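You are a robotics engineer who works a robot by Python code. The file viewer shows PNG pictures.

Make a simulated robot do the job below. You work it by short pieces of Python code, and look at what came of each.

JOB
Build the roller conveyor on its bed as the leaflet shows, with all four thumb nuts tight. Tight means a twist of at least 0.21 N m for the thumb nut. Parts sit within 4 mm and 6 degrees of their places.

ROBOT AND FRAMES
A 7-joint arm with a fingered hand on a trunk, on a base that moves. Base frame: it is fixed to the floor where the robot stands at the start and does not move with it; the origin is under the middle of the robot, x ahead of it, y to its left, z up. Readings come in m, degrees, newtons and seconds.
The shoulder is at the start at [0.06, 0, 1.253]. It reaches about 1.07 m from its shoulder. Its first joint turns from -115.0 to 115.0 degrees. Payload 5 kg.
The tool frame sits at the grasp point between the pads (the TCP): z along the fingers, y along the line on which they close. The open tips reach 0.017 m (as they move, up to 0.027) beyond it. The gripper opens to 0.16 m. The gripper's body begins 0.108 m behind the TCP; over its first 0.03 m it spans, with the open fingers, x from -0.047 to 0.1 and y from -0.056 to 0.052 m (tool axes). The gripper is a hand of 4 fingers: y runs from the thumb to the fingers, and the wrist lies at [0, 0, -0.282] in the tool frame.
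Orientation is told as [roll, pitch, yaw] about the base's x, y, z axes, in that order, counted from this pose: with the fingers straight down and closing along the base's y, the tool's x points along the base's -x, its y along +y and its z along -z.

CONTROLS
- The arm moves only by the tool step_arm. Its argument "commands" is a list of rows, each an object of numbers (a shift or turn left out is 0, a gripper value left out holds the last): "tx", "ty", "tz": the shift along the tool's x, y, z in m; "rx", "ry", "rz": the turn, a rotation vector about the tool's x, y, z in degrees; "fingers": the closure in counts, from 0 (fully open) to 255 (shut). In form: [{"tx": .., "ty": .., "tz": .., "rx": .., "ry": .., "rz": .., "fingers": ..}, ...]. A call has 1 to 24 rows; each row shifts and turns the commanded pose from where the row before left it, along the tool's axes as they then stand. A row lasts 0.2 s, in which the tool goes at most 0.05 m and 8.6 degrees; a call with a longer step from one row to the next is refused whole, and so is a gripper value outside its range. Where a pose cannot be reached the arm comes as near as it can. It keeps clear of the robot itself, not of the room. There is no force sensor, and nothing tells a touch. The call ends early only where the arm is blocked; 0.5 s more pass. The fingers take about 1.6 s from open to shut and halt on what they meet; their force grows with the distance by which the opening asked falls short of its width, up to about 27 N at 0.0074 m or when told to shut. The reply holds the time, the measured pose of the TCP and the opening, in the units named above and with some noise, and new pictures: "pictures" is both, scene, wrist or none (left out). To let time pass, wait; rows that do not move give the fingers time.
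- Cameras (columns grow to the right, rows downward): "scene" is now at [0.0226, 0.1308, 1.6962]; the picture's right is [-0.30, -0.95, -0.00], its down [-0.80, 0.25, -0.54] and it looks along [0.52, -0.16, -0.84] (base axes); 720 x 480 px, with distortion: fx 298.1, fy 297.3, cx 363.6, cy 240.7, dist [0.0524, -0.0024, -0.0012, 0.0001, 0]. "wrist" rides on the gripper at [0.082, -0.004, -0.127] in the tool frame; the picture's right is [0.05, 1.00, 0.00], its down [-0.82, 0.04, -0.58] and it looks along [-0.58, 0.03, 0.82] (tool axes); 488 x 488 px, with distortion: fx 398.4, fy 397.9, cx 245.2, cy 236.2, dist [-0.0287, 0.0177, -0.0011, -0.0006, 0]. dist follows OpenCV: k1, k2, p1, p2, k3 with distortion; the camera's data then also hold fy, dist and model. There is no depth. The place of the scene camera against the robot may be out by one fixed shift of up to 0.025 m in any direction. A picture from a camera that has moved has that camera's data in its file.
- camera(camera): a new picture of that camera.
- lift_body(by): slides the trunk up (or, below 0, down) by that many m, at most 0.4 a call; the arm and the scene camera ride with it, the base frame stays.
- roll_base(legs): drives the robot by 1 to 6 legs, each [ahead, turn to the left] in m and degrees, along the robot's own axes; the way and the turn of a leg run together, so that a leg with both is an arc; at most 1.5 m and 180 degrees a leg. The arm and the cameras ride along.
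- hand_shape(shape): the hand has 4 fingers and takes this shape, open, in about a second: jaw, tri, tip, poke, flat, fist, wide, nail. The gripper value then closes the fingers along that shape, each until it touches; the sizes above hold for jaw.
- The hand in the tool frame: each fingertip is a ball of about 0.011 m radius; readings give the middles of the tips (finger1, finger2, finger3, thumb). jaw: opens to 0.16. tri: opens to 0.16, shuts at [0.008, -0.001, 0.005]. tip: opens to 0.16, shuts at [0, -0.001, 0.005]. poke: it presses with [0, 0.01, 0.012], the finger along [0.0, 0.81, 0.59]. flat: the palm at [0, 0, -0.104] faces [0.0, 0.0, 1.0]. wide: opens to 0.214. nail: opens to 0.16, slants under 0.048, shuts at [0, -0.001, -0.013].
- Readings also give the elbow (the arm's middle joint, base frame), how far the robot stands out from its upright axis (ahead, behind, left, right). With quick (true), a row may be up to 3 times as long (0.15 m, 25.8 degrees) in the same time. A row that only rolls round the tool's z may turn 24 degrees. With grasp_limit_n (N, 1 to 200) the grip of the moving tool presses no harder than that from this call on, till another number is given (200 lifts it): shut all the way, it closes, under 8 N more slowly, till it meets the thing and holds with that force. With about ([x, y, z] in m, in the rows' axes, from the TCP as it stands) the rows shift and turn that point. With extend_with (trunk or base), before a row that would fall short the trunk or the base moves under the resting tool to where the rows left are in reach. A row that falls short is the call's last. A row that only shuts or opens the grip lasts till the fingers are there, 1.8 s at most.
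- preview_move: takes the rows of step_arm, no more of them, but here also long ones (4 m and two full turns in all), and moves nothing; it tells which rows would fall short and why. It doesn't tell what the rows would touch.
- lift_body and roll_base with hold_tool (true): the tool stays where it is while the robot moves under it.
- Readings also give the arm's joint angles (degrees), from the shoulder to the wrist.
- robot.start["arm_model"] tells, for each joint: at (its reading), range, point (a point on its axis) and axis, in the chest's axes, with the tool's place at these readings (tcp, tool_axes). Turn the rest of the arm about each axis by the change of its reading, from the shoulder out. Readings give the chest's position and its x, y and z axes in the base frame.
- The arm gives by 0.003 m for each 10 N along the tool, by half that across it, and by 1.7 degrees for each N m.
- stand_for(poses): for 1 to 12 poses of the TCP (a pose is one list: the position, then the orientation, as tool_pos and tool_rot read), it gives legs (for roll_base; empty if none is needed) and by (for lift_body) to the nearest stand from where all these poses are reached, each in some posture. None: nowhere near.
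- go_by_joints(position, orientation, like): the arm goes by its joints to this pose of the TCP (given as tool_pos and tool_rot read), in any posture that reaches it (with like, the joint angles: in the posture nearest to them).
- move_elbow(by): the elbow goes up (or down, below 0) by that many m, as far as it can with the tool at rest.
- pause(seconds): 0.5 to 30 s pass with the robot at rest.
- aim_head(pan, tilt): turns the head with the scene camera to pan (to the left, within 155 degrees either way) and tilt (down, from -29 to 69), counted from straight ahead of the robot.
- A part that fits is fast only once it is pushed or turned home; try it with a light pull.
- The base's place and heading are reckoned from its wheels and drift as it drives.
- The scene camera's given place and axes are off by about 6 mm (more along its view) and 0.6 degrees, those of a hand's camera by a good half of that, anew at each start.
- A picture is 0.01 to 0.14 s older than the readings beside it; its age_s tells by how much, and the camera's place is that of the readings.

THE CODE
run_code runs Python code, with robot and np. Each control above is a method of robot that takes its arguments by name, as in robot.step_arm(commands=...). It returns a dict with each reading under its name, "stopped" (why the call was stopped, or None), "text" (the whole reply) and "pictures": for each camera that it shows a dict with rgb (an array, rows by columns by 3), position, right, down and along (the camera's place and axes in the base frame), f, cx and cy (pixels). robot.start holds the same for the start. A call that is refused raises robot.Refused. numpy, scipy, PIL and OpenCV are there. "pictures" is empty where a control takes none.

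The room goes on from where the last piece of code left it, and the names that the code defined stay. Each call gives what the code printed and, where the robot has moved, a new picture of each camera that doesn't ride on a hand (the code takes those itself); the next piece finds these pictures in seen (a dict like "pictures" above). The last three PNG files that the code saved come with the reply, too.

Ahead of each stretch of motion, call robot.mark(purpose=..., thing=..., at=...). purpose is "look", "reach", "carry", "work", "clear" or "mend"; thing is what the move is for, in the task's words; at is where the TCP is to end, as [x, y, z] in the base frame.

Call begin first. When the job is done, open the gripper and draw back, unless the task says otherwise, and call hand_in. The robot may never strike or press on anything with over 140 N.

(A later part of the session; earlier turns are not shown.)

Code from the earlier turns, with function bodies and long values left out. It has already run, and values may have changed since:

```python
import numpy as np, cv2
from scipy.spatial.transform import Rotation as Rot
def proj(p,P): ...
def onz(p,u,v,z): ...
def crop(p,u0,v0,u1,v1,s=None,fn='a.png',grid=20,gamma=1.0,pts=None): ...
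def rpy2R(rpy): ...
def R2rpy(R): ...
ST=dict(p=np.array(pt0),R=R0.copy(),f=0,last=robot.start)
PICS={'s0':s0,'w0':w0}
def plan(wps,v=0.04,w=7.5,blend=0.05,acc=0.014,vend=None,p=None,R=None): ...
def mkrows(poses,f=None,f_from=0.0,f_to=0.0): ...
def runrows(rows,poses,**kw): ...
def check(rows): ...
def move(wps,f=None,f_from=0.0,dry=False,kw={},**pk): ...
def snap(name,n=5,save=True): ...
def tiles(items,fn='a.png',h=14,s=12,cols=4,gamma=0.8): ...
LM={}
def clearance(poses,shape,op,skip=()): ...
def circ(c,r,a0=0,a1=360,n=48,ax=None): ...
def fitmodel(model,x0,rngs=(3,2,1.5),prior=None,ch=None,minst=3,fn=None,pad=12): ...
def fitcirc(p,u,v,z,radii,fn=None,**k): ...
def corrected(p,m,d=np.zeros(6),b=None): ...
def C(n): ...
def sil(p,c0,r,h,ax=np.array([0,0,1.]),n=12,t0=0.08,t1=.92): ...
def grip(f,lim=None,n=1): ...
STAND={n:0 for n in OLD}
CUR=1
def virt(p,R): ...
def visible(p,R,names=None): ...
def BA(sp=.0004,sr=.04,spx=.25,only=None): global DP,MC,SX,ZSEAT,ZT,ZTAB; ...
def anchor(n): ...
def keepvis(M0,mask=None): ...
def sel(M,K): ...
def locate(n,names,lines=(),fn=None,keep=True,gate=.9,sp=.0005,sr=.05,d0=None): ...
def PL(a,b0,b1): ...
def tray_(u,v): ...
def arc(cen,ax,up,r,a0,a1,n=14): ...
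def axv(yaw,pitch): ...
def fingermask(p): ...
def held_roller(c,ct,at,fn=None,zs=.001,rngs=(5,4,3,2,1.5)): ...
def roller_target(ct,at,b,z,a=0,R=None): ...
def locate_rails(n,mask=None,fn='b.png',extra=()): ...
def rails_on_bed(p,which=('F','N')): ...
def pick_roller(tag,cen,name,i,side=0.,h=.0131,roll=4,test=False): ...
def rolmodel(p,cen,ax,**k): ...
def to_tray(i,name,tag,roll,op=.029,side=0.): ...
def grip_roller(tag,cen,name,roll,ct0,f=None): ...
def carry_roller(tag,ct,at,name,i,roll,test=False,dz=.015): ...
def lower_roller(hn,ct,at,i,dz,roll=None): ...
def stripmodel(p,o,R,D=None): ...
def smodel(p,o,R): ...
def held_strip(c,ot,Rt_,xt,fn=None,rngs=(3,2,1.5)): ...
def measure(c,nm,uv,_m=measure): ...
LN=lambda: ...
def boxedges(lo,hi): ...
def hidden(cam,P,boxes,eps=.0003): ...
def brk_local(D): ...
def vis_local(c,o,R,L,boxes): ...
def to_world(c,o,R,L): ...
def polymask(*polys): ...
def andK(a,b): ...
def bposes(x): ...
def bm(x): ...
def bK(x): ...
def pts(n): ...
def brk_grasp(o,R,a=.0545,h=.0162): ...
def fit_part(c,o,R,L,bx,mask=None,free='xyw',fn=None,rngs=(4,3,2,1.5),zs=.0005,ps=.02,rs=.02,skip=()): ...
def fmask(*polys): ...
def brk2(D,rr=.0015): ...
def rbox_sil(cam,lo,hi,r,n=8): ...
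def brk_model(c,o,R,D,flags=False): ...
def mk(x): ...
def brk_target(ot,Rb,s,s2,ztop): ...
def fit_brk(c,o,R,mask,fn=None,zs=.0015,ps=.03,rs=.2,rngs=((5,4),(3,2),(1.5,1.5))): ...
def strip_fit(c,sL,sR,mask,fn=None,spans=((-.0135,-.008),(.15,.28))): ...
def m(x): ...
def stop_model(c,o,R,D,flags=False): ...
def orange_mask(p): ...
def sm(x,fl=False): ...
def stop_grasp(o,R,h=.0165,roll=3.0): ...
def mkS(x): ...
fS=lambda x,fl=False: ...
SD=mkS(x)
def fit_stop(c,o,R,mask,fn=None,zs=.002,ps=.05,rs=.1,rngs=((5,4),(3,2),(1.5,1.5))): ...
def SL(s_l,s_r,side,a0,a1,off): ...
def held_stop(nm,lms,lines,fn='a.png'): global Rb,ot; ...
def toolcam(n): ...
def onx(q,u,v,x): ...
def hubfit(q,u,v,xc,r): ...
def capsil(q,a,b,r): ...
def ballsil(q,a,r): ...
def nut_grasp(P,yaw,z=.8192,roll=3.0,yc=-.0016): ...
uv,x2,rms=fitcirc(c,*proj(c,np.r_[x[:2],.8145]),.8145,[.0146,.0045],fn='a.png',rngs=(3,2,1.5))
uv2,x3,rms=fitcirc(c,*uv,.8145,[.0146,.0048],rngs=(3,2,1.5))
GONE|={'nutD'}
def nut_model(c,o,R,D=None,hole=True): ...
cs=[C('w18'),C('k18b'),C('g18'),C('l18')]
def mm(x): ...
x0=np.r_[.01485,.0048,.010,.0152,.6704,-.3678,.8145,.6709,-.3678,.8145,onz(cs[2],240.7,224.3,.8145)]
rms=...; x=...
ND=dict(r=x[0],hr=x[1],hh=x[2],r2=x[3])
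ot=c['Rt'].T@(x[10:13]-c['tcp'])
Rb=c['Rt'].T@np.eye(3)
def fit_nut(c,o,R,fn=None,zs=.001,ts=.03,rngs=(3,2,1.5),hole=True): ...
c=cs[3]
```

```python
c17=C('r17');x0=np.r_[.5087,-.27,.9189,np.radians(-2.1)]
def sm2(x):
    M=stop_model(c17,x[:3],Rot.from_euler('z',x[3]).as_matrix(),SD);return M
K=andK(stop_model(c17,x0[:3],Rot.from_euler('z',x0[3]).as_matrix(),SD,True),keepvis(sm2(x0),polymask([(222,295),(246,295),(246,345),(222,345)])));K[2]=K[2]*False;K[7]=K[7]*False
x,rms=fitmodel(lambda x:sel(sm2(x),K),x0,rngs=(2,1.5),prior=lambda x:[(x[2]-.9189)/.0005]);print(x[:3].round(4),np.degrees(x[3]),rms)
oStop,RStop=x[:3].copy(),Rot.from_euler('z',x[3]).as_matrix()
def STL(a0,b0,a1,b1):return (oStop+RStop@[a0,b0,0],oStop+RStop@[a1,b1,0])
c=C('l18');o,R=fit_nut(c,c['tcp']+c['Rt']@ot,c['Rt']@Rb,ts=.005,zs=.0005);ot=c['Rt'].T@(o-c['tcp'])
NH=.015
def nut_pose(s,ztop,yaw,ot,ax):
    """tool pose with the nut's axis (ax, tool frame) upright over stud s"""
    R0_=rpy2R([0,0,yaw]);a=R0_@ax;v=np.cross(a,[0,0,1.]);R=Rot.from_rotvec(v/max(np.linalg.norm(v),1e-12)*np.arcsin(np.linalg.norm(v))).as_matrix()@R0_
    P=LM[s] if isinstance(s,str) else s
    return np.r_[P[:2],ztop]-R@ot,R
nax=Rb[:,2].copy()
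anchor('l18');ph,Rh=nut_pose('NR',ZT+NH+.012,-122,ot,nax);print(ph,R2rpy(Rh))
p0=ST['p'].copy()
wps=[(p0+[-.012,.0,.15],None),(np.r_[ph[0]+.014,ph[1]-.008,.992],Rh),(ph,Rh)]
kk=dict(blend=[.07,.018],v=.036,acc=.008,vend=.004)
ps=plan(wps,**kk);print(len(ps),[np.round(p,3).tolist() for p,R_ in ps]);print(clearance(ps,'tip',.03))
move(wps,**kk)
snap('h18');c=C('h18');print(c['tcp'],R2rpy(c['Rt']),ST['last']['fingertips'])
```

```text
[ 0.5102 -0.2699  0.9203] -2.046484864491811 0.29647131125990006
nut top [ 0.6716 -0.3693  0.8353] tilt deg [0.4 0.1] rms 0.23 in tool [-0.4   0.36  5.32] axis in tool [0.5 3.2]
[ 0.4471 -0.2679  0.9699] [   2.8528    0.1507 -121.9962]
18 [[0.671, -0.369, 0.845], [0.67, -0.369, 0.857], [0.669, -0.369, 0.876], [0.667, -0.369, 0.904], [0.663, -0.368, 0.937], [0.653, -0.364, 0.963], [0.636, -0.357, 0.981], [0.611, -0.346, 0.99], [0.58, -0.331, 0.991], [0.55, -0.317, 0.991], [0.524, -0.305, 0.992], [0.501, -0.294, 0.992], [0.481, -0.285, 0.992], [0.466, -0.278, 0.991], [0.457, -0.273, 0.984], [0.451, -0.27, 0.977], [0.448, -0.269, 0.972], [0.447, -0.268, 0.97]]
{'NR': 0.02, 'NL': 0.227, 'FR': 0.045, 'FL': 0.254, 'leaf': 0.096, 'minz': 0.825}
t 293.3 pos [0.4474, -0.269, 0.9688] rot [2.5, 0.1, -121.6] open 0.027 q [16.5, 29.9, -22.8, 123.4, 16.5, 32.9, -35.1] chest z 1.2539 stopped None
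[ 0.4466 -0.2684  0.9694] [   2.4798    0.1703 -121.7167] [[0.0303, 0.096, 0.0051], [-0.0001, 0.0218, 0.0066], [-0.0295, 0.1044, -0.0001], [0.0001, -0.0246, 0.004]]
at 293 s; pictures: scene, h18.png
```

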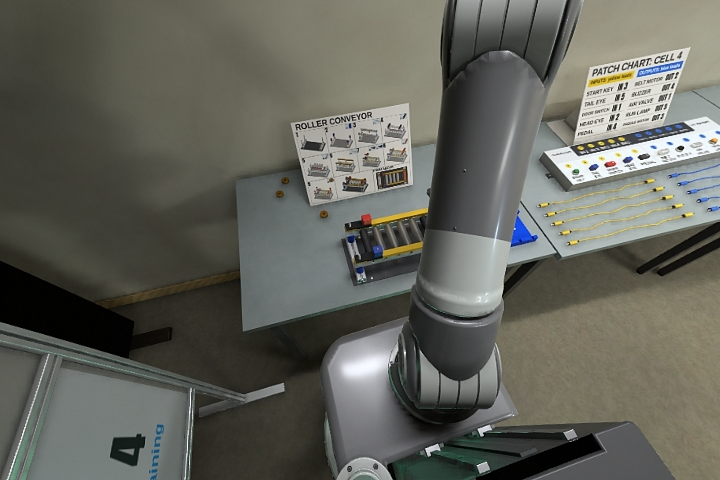

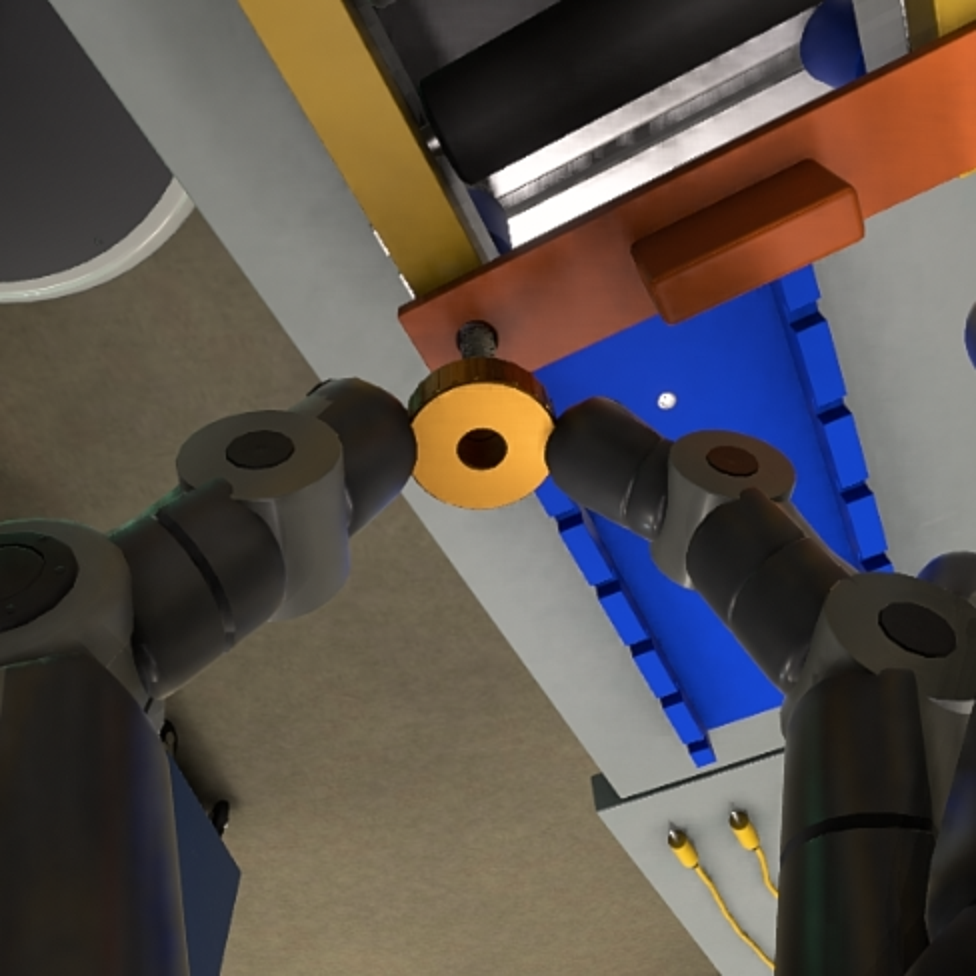

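```python
oStop=np.array([.5087,-.2700,.9189]);RStop=Rot.from_euler('z',-2.08,degrees=True).as_matrix()
w_=SD['w']
lines=[STL(-.045,-w_,-.02,-w_),STL(-.075,.012,-.075,-.002),STL(-.07,w_,.03,w_)]
c=locate('h18',['tr1'],lines[:2],sp=.0008)
o,R=fit_nut(c,c['tcp']+c['Rt']@ot,c['Rt']@Rb,ts=.005,zs=.0005,fn='a.png')
print('stud - nut',((LM['NR']-o)*1e3).round(2))
BLs=stop_model(c,oStop,RStop,SD);K=andK(stop_model(c,oStop,RStop,SD,True),keepvis(BLs))
P=np.vstack([m[1] for m in sel(BLs,K)]+[s[0] for s in sil(c,np.r_[LM['NR'][:2],.919],.004,.018)]+[circ(np.r_[LM['NR'][:2],.919],.004,n=20)[0]])
crop(c,190,120,350,215,s=9,fn='b.png',gamma=.6,pts=proj(c,P))
```

```text
h18 tcp [ 0.4467 -0.2679  0.9694] [   2.49    0.16 -121.71] d [ 0.09  0.48 -0.07] [-0.01 -0.    0.  ] {'tr1': [0.1, 0.2]} [0.03, -0.01]
nut top [ 0.4467 -0.2685  0.9641] tilt deg [ 0.6 -0.5] rms 0.13 in tool [-0.53  0.08  5.27] axis in tool [0.  3.2]
stud - nut [  0.72  -0.05 -26.53]
at 293 s; pictures: a.png, b.png
```

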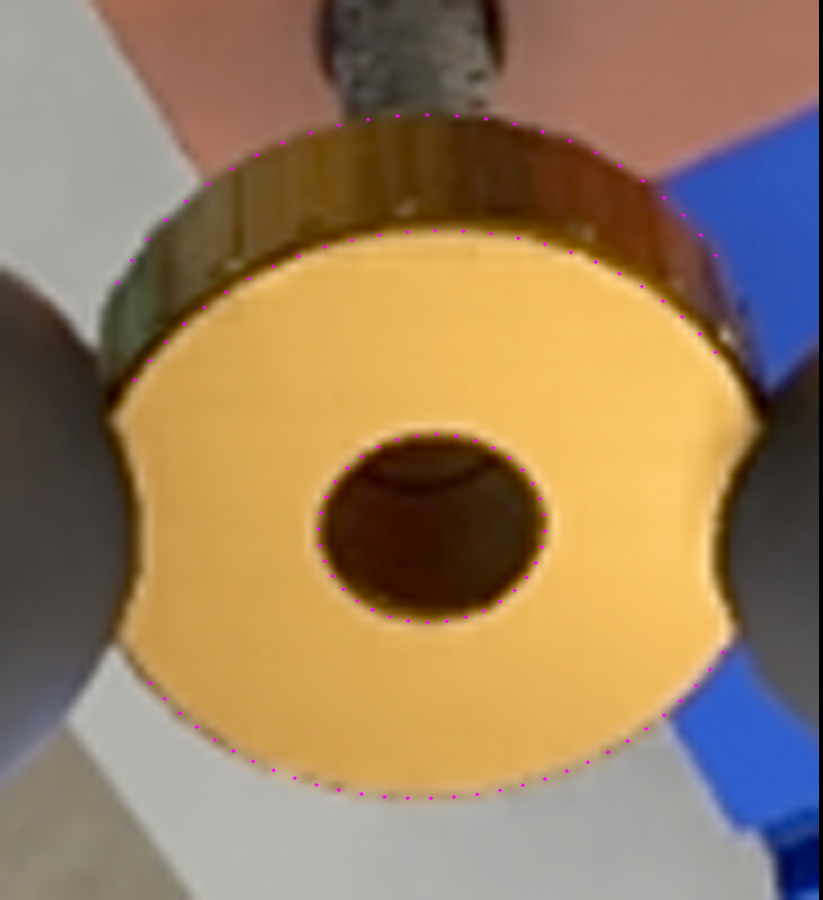

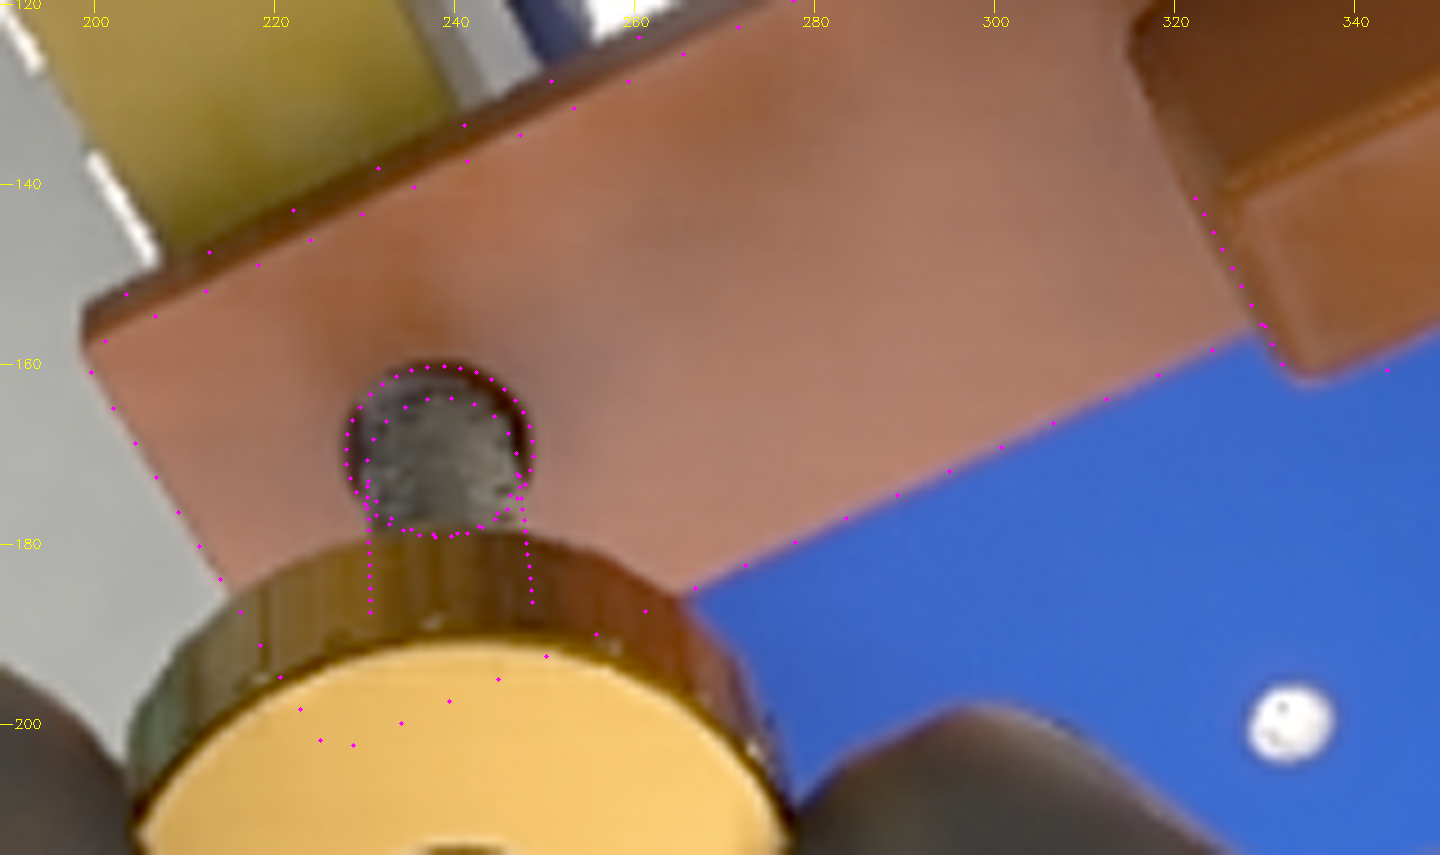

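```python
ot=c['Rt'].T@(o-c['tcp'])
anchor('h18');p1,R1=nut_pose('NR',.9565,-122,ot,nax);p2,R2=nut_pose('NR',.9500,-122,ot,nax);print(p1,ST['p'])
move([(p1,R1),(p2,R2)],v=.004,acc=.002,vend=.001,blend=.002)
def look_nut(nm,lms,lines,fn='a.png',zs=.002,ts=.01,hole=True,save=True):
    snap(nm,save=save);c=locate(nm,lms,lines,sp=.0008,keep=False)
    o,R=fit_nut(c,c['tcp']+c['Rt']@ot,c['Rt']@Rb,ts=ts,zs=zs,fn=fn,hole=hole);return c,o,R
c,o,R=look_nut('i18',['tr1'],lines[:2]);print('stud - nut',((LM['NR']-o)*1e3).round(2),ST['p'],ST['last']['fingertips'])
```

```text
[ 0.4474 -0.2679  0.9618] [ 0.4467 -0.2679  0.9694]
t 294.7 pos [0.4468, -0.2694, 0.9568] rot [3.1, 0.4, -122.2] open 0.0269 q [17.9, 31.2, -21.4, 123.7, 18.7, 30.5, -35.6] chest z 1.2539 stopped None
i18 tcp [ 0.4468 -0.2688  0.9574] [   3.      0.32 -122.22] d [ 0.3   0.12 -0.05] [-0.01 -0.   -0.  ] {'tr1': [0.1, 0.2]} [0.02, 0.06]
nut top [ 0.4469 -0.2692  0.9523] tilt deg [-1.4 -3.4] rms 0.11 in tool [-0.37  0.01  5.07] axis in tool [-3.3  3.6]
stud - nut [  0.54   0.64 -14.72] [ 0.4474 -0.2679  0.9553] [[0.0303, 0.096, 0.0051], [-0.0008, 0.0218, 0.0054], [-0.0304, 0.1061, -0.0004], [0.0001, -0.0246, 0.004]]
at 295 s; pictures: scene, i18.png, a.png
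```

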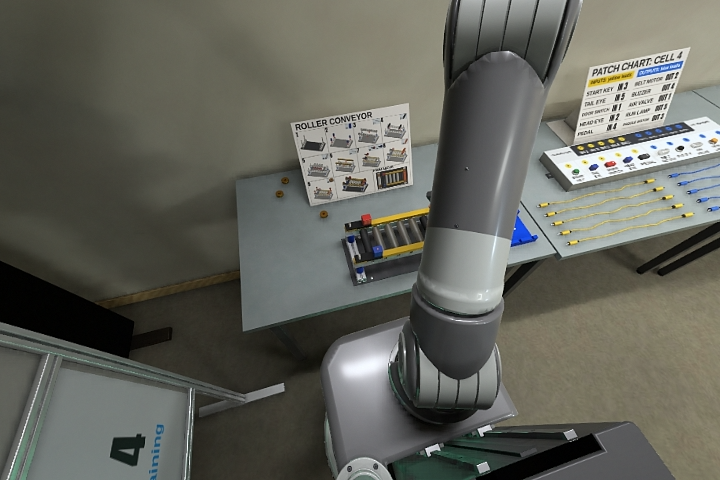

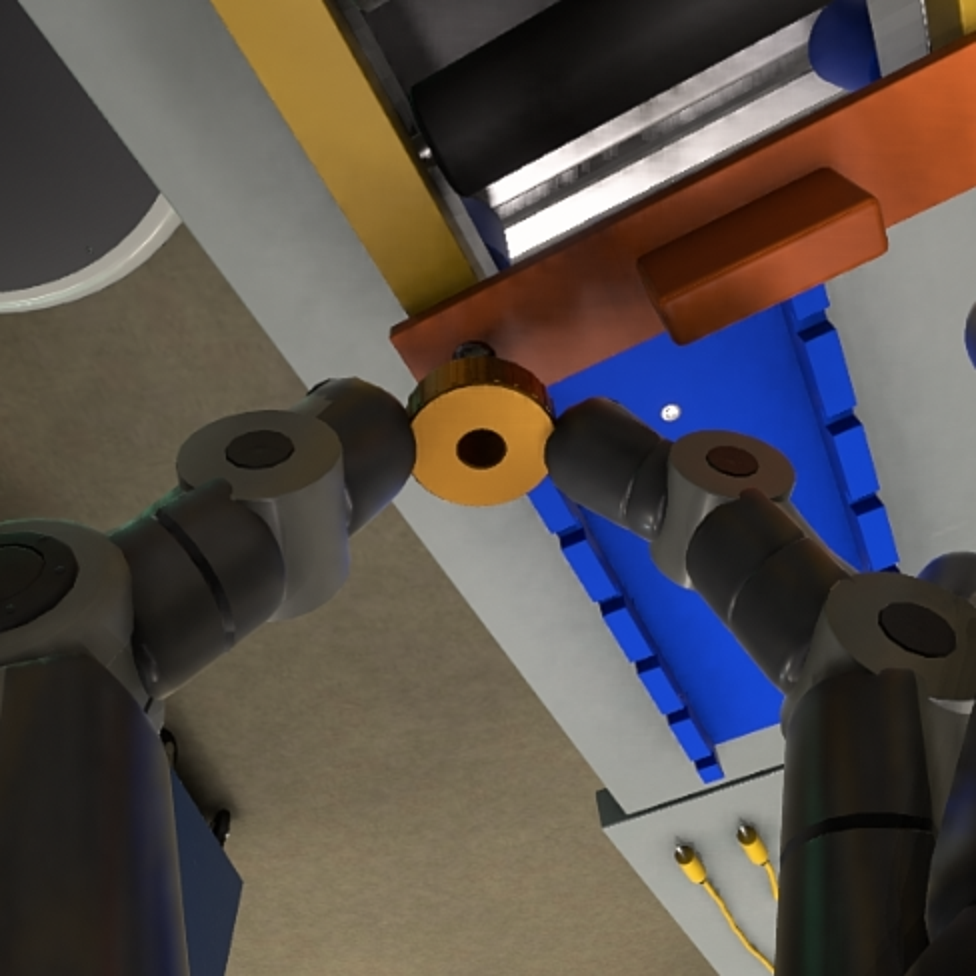

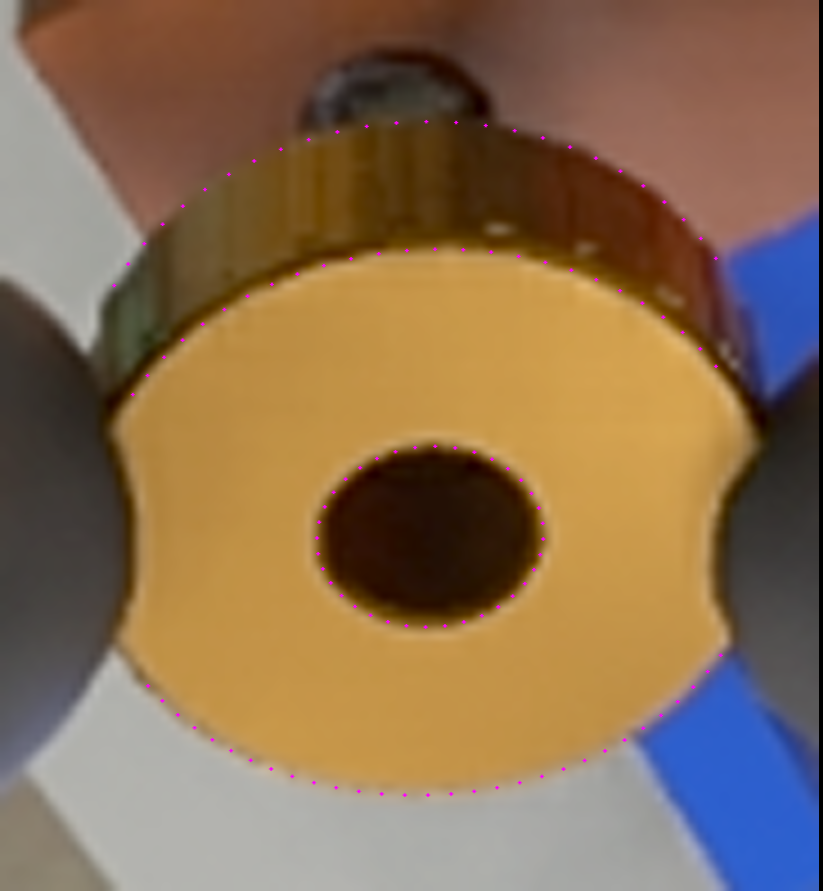

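```python
def turn_poses(s,y0,y1,z0,z1,ot,ax,step=8.4,corr=np.zeros(3),corr0=None):
    n=int(np.ceil(abs(y1-y0)/step));out=[]
    for k in range(1,n+1):
        t=k/n;p,R=nut_pose(s,z0+(z1-z0)*t,y0+(y1-y0)*t,ot,ax);out.append((p+corr,R))
    return out
ps=turn_poses('NR',-122,-322,.9503,.9492,ot,nax,corr=np.array([.0004,.0005,0]))
rows=mkrows(ps);print(len(rows),rows[0],rows[1]);print(check(rows))
print(ST['last']['joints allow a turn about the tool\'s z of'] if 'joints allow a turn about the tool\'s z of' in ST['last'] else [k for k in ST['last']])
```

```text
24 {'tx': 0.0006811699278335616, 'ty': 0.00016573674780928378, 'tz': -0.000244429957759271, 'rx': -0.021920584251436902, 'ry': -0.4147478947756093, 'rz': 8.322977118568218} {'tx': 4.439609870484816e-05, 'ty': 7.667990320417163e-05, 'tz': 4.982837936289594e-05, 'rx': -0.021920584251435195, 'ry': -0.41474789477560653, 'rz': 8.322977118568174}
every row is in reach
fingertips at the last pose, as now bent (base frame): [[0.364, -0.213, 0.955], [0.433, -0.252, 0.952], [0.405, -0.168, 0.961], [0.462, -0.289, 0.951]]
[260.0, -200.0]
at 295 s; pictures: scene
```

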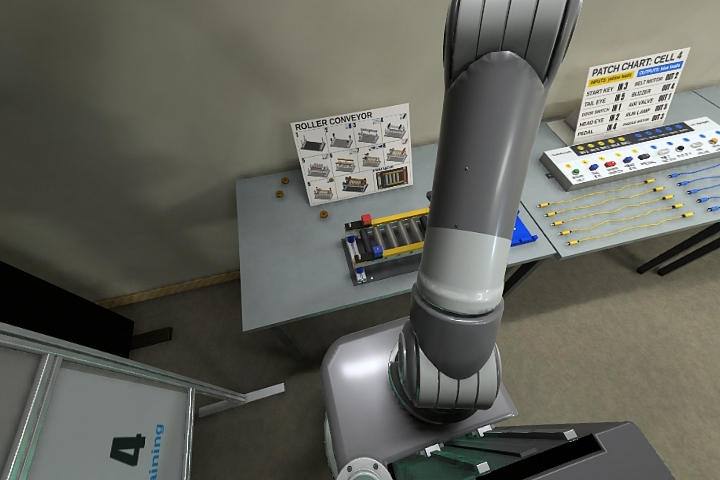

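```python
robot.mark(purpose='work',thing='thumb nut',at=[float(LM['NR'][0]),float(LM['NR'][1]),.936])
runrows(rows[:12],ps[:12])
snap('t18a');c=C('t18a');print(c['tcp'],ST['p'],ST['last']['fingertips'])
o,R=fit_nut(c,c['tcp']+c['Rt']@ot,c['Rt']@Rb,ts=.02,zs=.002,fn='a.png')
print({k:proj(c,LM[k]).round().tolist() for k in visible(c['tcp'],c['Rt'],[k for k in LM if k not in GONE])})
```

```text
t 297.5 pos [0.448, -0.2702, 0.9564] rot [2.6, 0.4, 138.0] open 0.0269 q [-7.1, 42.9, -49.5, 120.9, 37.3, 45.6, 44.5] chest z 1.2539 stopped None
[ 0.4486 -0.269   0.9568] [ 0.4484 -0.2681  0.955 ] [[0.0303, 0.096, 0.0051], [-0.0008, 0.0218, 0.0054], [-0.0304, 0.1061, -0.0004], [0.0001, -0.0246, 0.004]]
nut top [ 0.4485 -0.269   0.9522] tilt deg [ 0.7 -2.3] rms 0.27 in tool [-0.1  -0.09  4.6 ] axis in tool [2.4 3.9]
{}
at 297 s; pictures: scene, t18a.png, a.png
```

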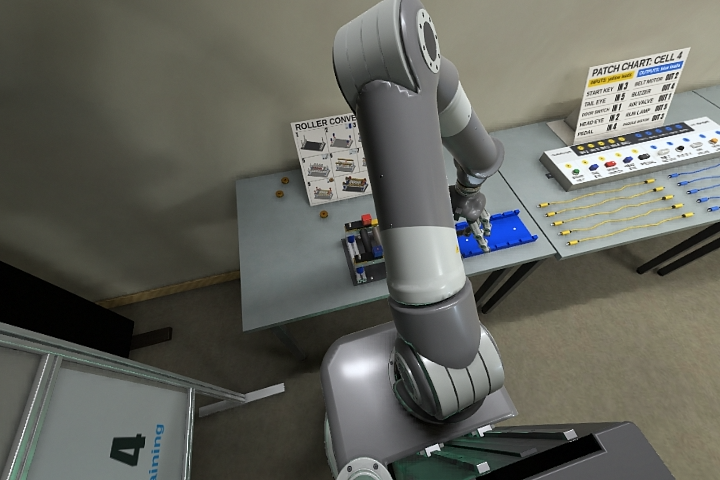

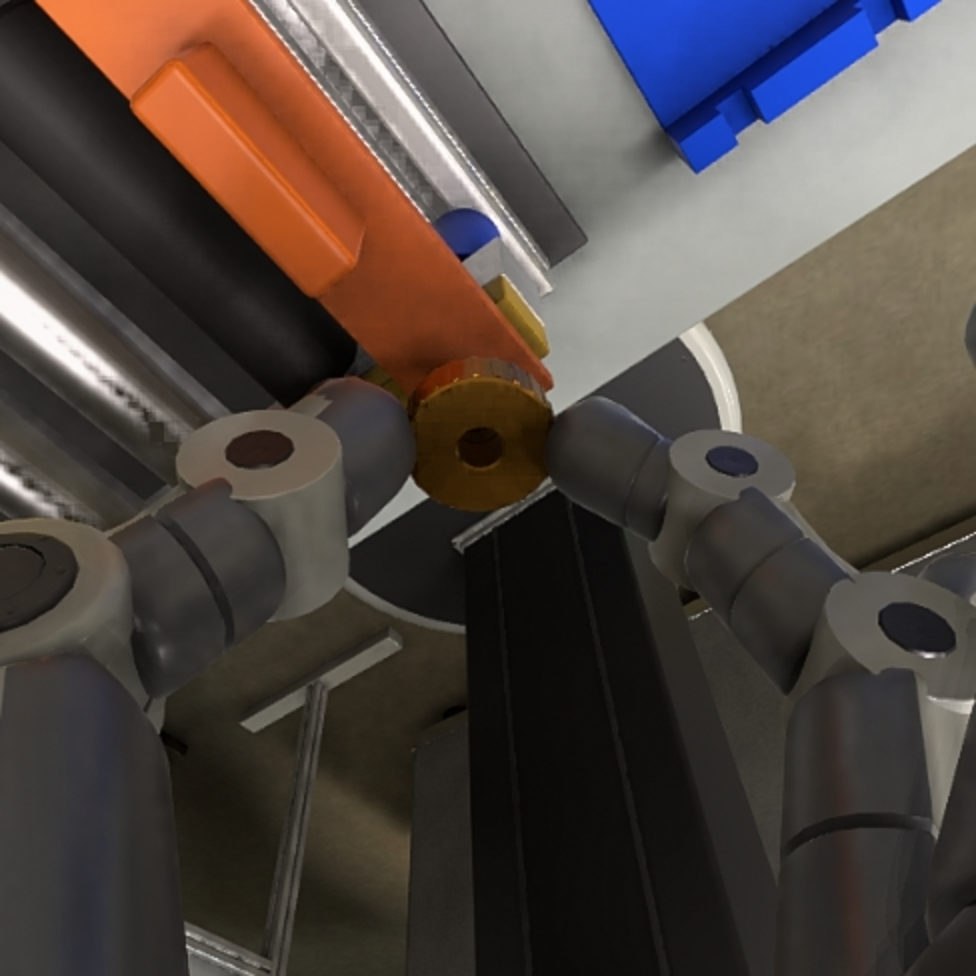

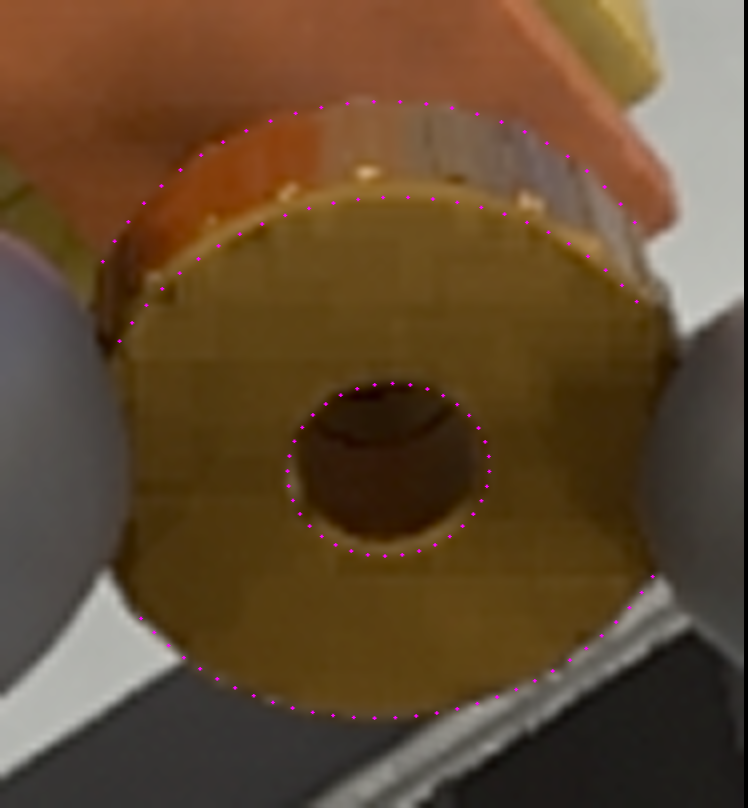

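```python
HM=fmask([(0,380),(290,372),(350,368),(405,385),(402,365),(440,345),(520,345),(560,385),(600,385),(680,420),(976,420),(976,976),(640,976),(640,560),(560,500),(480,520),(400,500),(355,560),(355,976),(0,976)])
def locate_m(n,model,mask=None,sp=.001,sr=.08,fn=None,rngs=((4,3),(2,1.5)),quiet=False):
    """model(c,flags)->edge list in the world; fits the camera correction DP[n]"""
    STAND.setdefault(n,CUR);d=np.zeros(6)
    for i,rg in enumerate(rngs):
        c=corrected(PICS[n],MC,d);M=model(c,False);K=andK(model(c,True),keepvis(M,mask));M=sel(M,K)
        def mm(x):
            cc=corrected(PICS[n],MC,x);return [(cc,m[1],m[2]) for m in M]
        d,rms=fitmodel(mm,d,rngs=rg,prior=lambda x:np.r_[x[:3]/sp,x[3:]/np.radians(sr)]*.6,fn=fn if i==len(rngs)-1 else None)
    DP[n]=d;c=C(n)
    if not quiet:print(n,'tcp',c['tcp'].round(4),R2rpy(c['Rt']).round(2),'d',(d[:3]*1e3).round(2),np.degrees(d[3:]).round(2),'rms',round(rms,2))
    return c
def world_stop(c,flags):
    M=stop_model(c,oStop,RStop,SD,flags)
    return [m for i,m in enumerate(M) if i not in(2,7)]
for nm in('h18','i18','t18a'):
    c=locate_m(nm,world_stop,HM,fn='b.png')
    o,R=fit_nut(c,c['tcp']+c['Rt']@ot,c['Rt']@Rb,ts=.02,zs=.002);print(' stud - nut bottom',((LM['NR']-o+R[:,2]*NH)*1e3).round(2))
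```

```text
h18 tcp [ 0.4468 -0.2694  0.9676] [   2.24    0.51 -121.71] d [ 0.18 -1.02 -1.82] [0.42 0.03 0.01] rms 0.27
nut top [ 0.4469 -0.2698  0.9627] tilt deg [ 1.2 -1.7] rms 0.14 in tool [-0.34  0.09  4.95] axis in tool [-0.3  4.1]
 stud - nut bottom [  0.85   0.8  -10.12]
i18 tcp [ 0.4472 -0.2704  0.9549] [   2.85    0.54 -122.19] d [ 0.63 -1.58 -2.48] [0.25 0.01 0.04] rms 0.27
nut top [ 0.4472 -0.2708  0.9499] tilt deg [-1.6 -3.7] rms 0.11 in tool [-0.33  0.    4.99] axis in tool [-3.5  3.5]
 stud - nut bottom [-0.22  1.29  2.6 ]
t18a tcp [ 0.4483 -0.2687  0.9546] [  3.46   1.16 138.05] d [-0.3   0.21 -2.14] [-1.18 -0.09  0.04] rms 0.32
nut top [ 0.4482 -0.2689  0.95  ] tilt deg [ 0.6 -1.1] rms 0.27 in tool [-0.1  -0.09  4.6 ] axis in tool [2.4 3.9]
 stud - nut bottom [-0.6   0.03  2.52]
at 297 s; pictures: b.png
```

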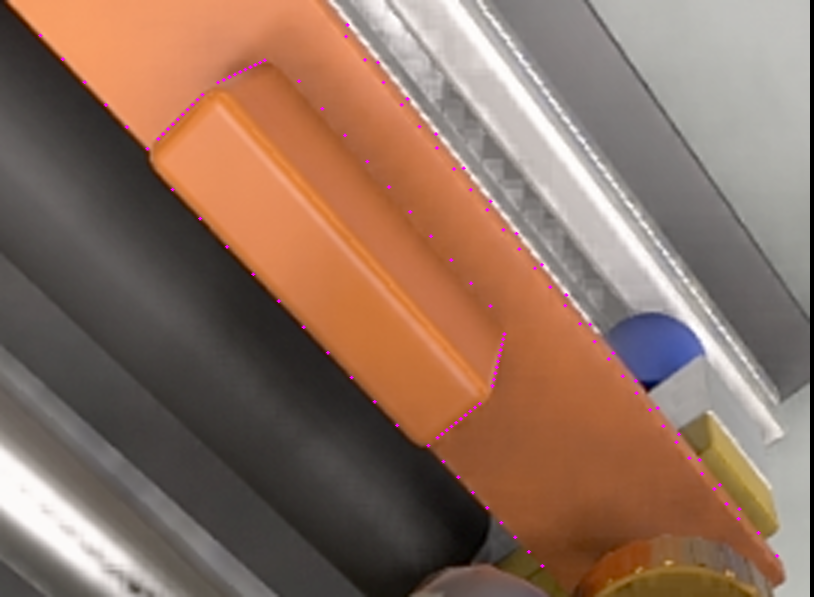

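```python
for nm in('h18','i18','t18a'):DP.pop(nm,None)
runrows(rows[12:],ps[12:])
snap('t18b',n=10);c=C('t18b');print(c['tcp'],ST['p'],ST['last']['fingertips'])
o,R=fit_nut(c,c['tcp']+c['Rt']@ot,c['Rt']@Rb,ts=.02,zs=.002,fn='a.png')
print({k:proj(c,LM[k]).round().tolist() for k in visible(c['tcp'],c['Rt'],[k for k in LM if k not in GONE])})
```

```text
t 300.3 pos [0.4469, -0.2698, 0.9566] rot [2.9, -0.1, 38.2] open 0.0269 q [-16.6, 60.8, -68.3, 118.7, 49.5, 72.0, 121.4] chest z 1.2536 stopped None
[ 0.4457 -0.2697  0.9559] [ 0.4476 -0.2686  0.9545] [[0.0303, 0.096, 0.0051], [-0.0008, 0.0218, 0.0054], [-0.0304, 0.1061, -0.0004], [0.0001, -0.0246, 0.004]]
nut top [ 0.4455 -0.2695  0.9517] tilt deg [-4.4 -2.9] rms 0.31 in tool [0.03 0.03 4.24] axis in tool [5.1 3.4]
{'scFL': [315.0, 360.0], 'scNR': [289.0, 118.0], 'tr1': [53.0, 25.0], 'nutC': [291.0, 444.0]}
at 300 s; pictures: scene, t18b.png, a.png
```

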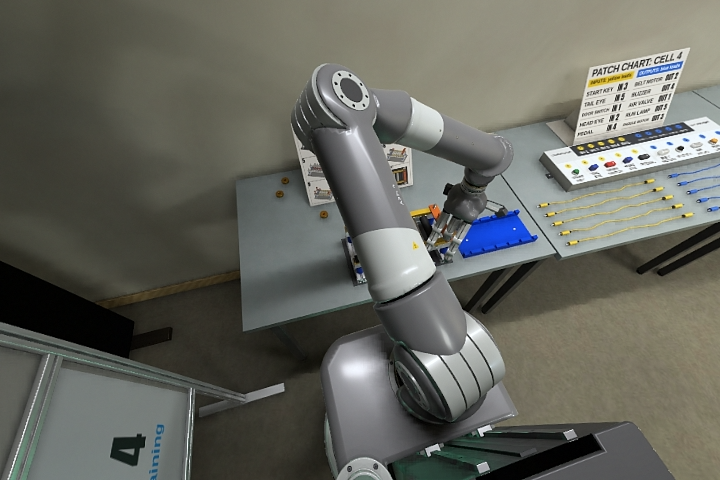

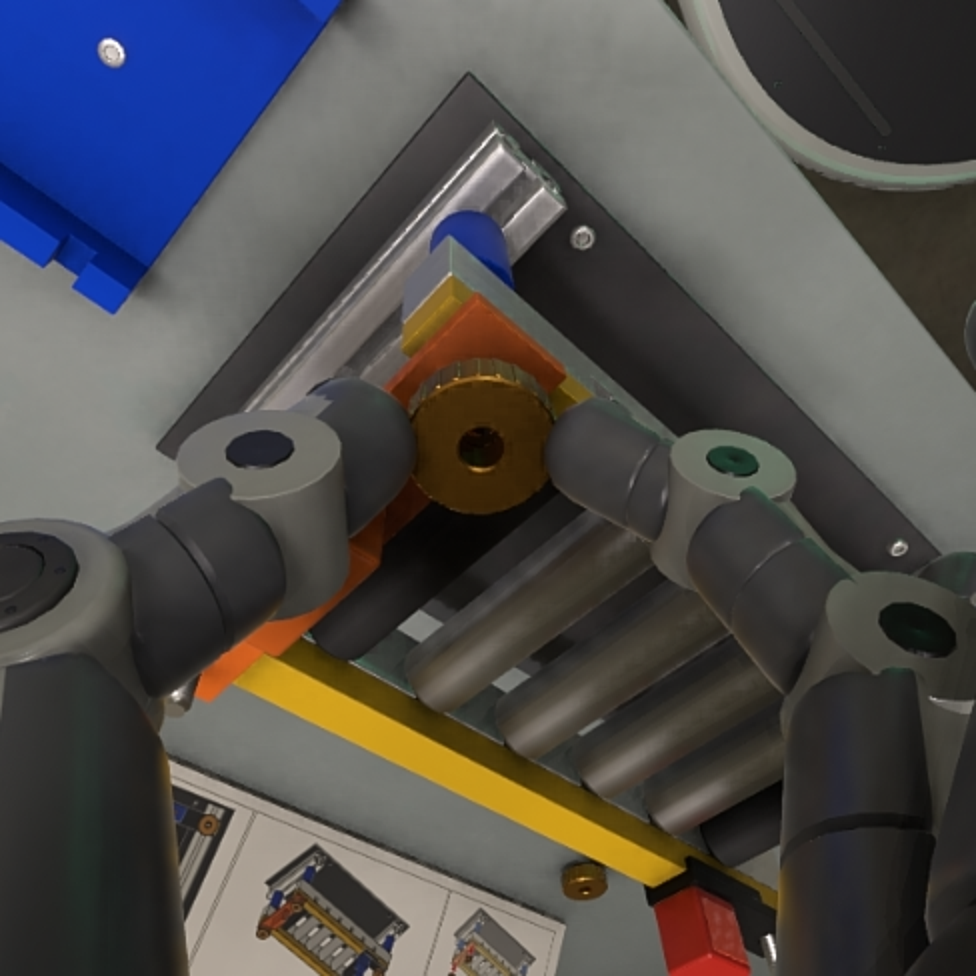

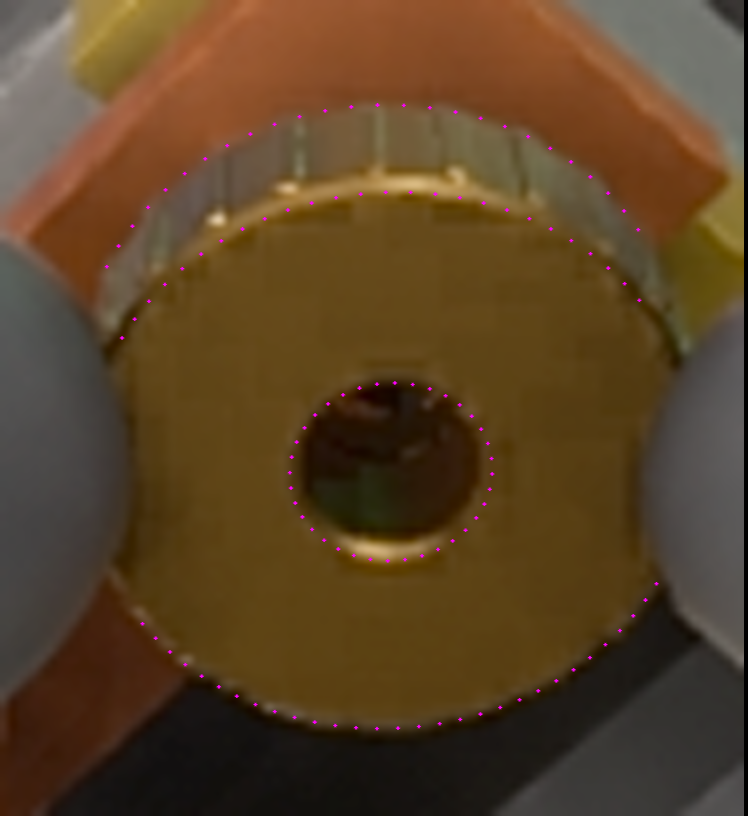

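```python
c=locate('t18b',['scNR','tr1','nutC','scNL'],[PL(-.0949,-.15,.05)],sp=.0008,fn='c.png',keep=False)
o,R=fit_nut(c,c['tcp']+c['Rt']@ot,c['Rt']@Rb,ts=.05,zs=.002,hole=False);print(' stud - nut top',((LM['NR']-o)*1e3).round(2),' stud - nut bottom',((LM['NR']-o+R[:,2]*NH)*1e3).round(2))
tiles([(PICS[k],241,222,k,[(0,0)]) for k in('h18','i18','t18a','t18b')],fn='a.png',h=50,s=7,gamma=.45,cols=2)
sc=[robot.camera(camera='scene')['pictures']['scene'] for _ in range(8)];S1=dict(sc[0]);S1['rgb']=np.mean([s['rgb'] for s in sc],0).astype(np.uint8)
crop(S1,410,215,470,275,s=14,fn='b.png',gamma=.7)
```

```text
t18b tcp [ 0.4465 -0.2707  0.9559] [ 2.93 -0.15 38.16] d [ 0.82 -1.05  0.01] [-0.02  0.01 -0.06] {'scNR': [0.3, -0.1], 'tr1': [-0.1, -0.4], 'nutC': [0.0, -0.7], 'scNL': [0.1, 0.0]} [-0.16]
nut top [ 0.4462 -0.2705  0.9518] tilt deg [-4.7 -2.5] rms 0.25 in tool [0.12 0.08 4.07] axis in tool [5.1 3.9]
 stud - nut top [  1.19   2.   -14.27]  stud - nut bottom [-0.04  1.35  0.66]
at 300 s; pictures: c.png, a.png, b.png
```

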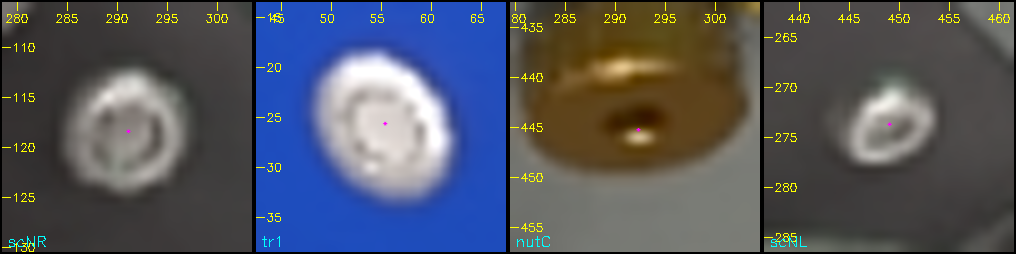

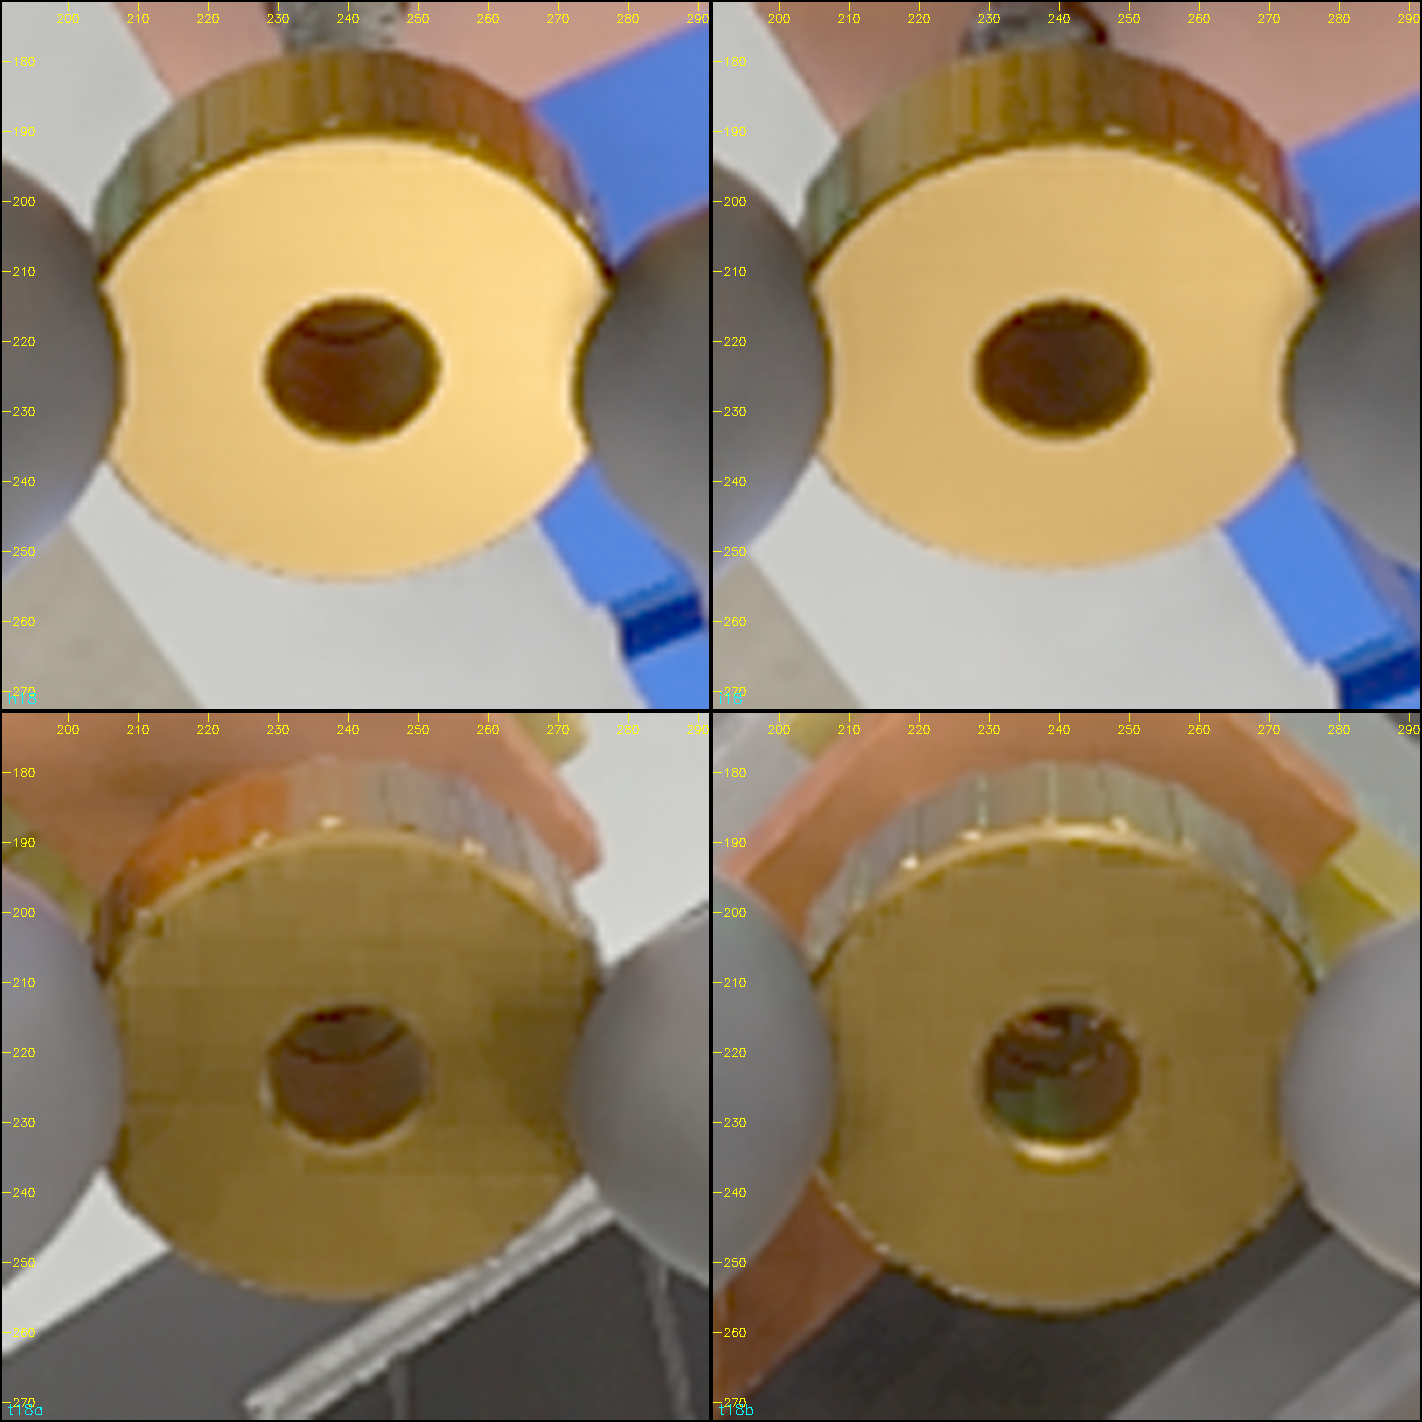

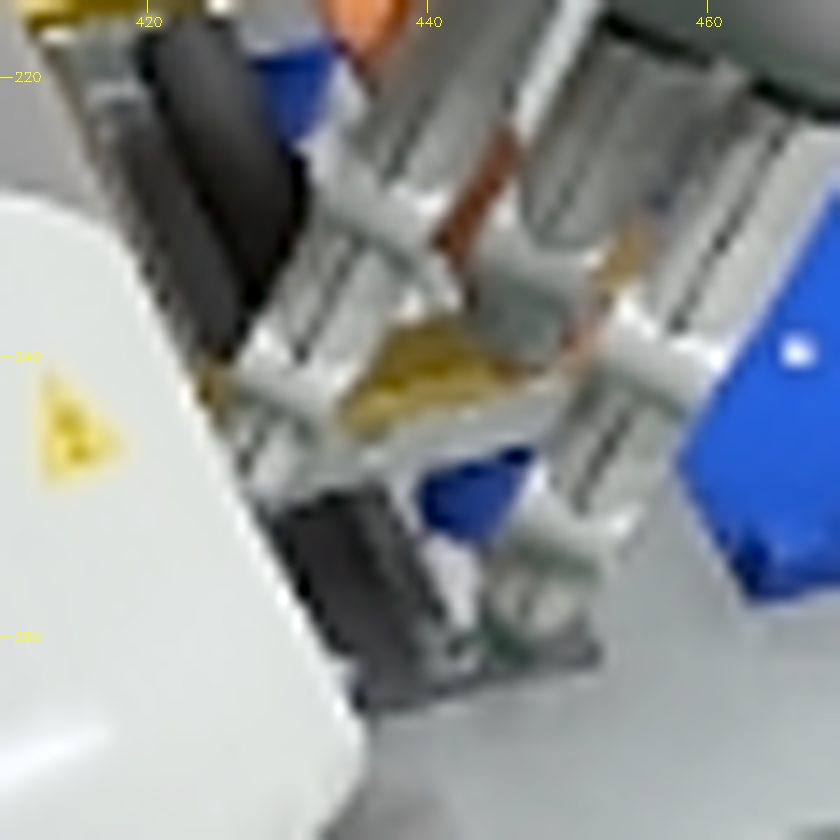

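```python
move([(ST['p']+[.0011,.0019,0],None)],v=.002,acc=.003,vend=.002)
def chk(nm,lms=['scNR','tr1','nutC','scNL'],lines=None,s='NR',hole=False,save=False):
    snap(nm,n=8,save=save);c=locate(nm,lms,[PL(-.0949,-.15,.05)] if lines is None else lines,sp=.0008,keep=False)
    o,R=fit_nut(c,c['tcp']+c['Rt']@ot+[0,0,.0008],c['Rt']@Rb,ts=.05,zs=.002,hole=hole,rngs=(4,3,2,1.5),fn='a.png');print(' stud - nut top',((LM[s]-o)*1e3).round(2),' bottom',((LM[s]-o+R[:,2]*NH)*1e3).round(2),'cmd-act',((ST['p']-c['tcp'])*1e3).round(2));return c,o,R
c,o,R=chk('t18c')
```

```text
t 300.9 pos [0.4487, -0.2686, 0.9561] rot [2.8, -0.3, 38.4] open 0.0269 q [-16.9, 60.8, -68.3, 118.7, 49.5, 71.9, 121.5] chest z 1.2536 stopped None
t18c tcp [ 0.4475 -0.269   0.9559] [ 2.84 -0.18 38.37] d [-0.02 -0.77  0.04] [-0.01  0.02 -0.04] {'scNR': [0.3, -0.2], 'tr1': [-0.1, -0.4], 'nutC': [0.0, -0.7], 'scNL': [0.2, 0.1]} [-0.17]
nut top [ 0.4473 -0.269   0.9515] tilt deg [-0.1  2.3] rms 0.23 in tool [ 0.16 -0.07  4.4 ] axis in tool [-1.5  4.7]
 stud - nut top [  0.12   0.44 -13.97]  bottom [0.09 1.03 1.02] cmd-act [ 1.21  2.27 -1.47]
at 301 s; pictures: scene, a.png
```

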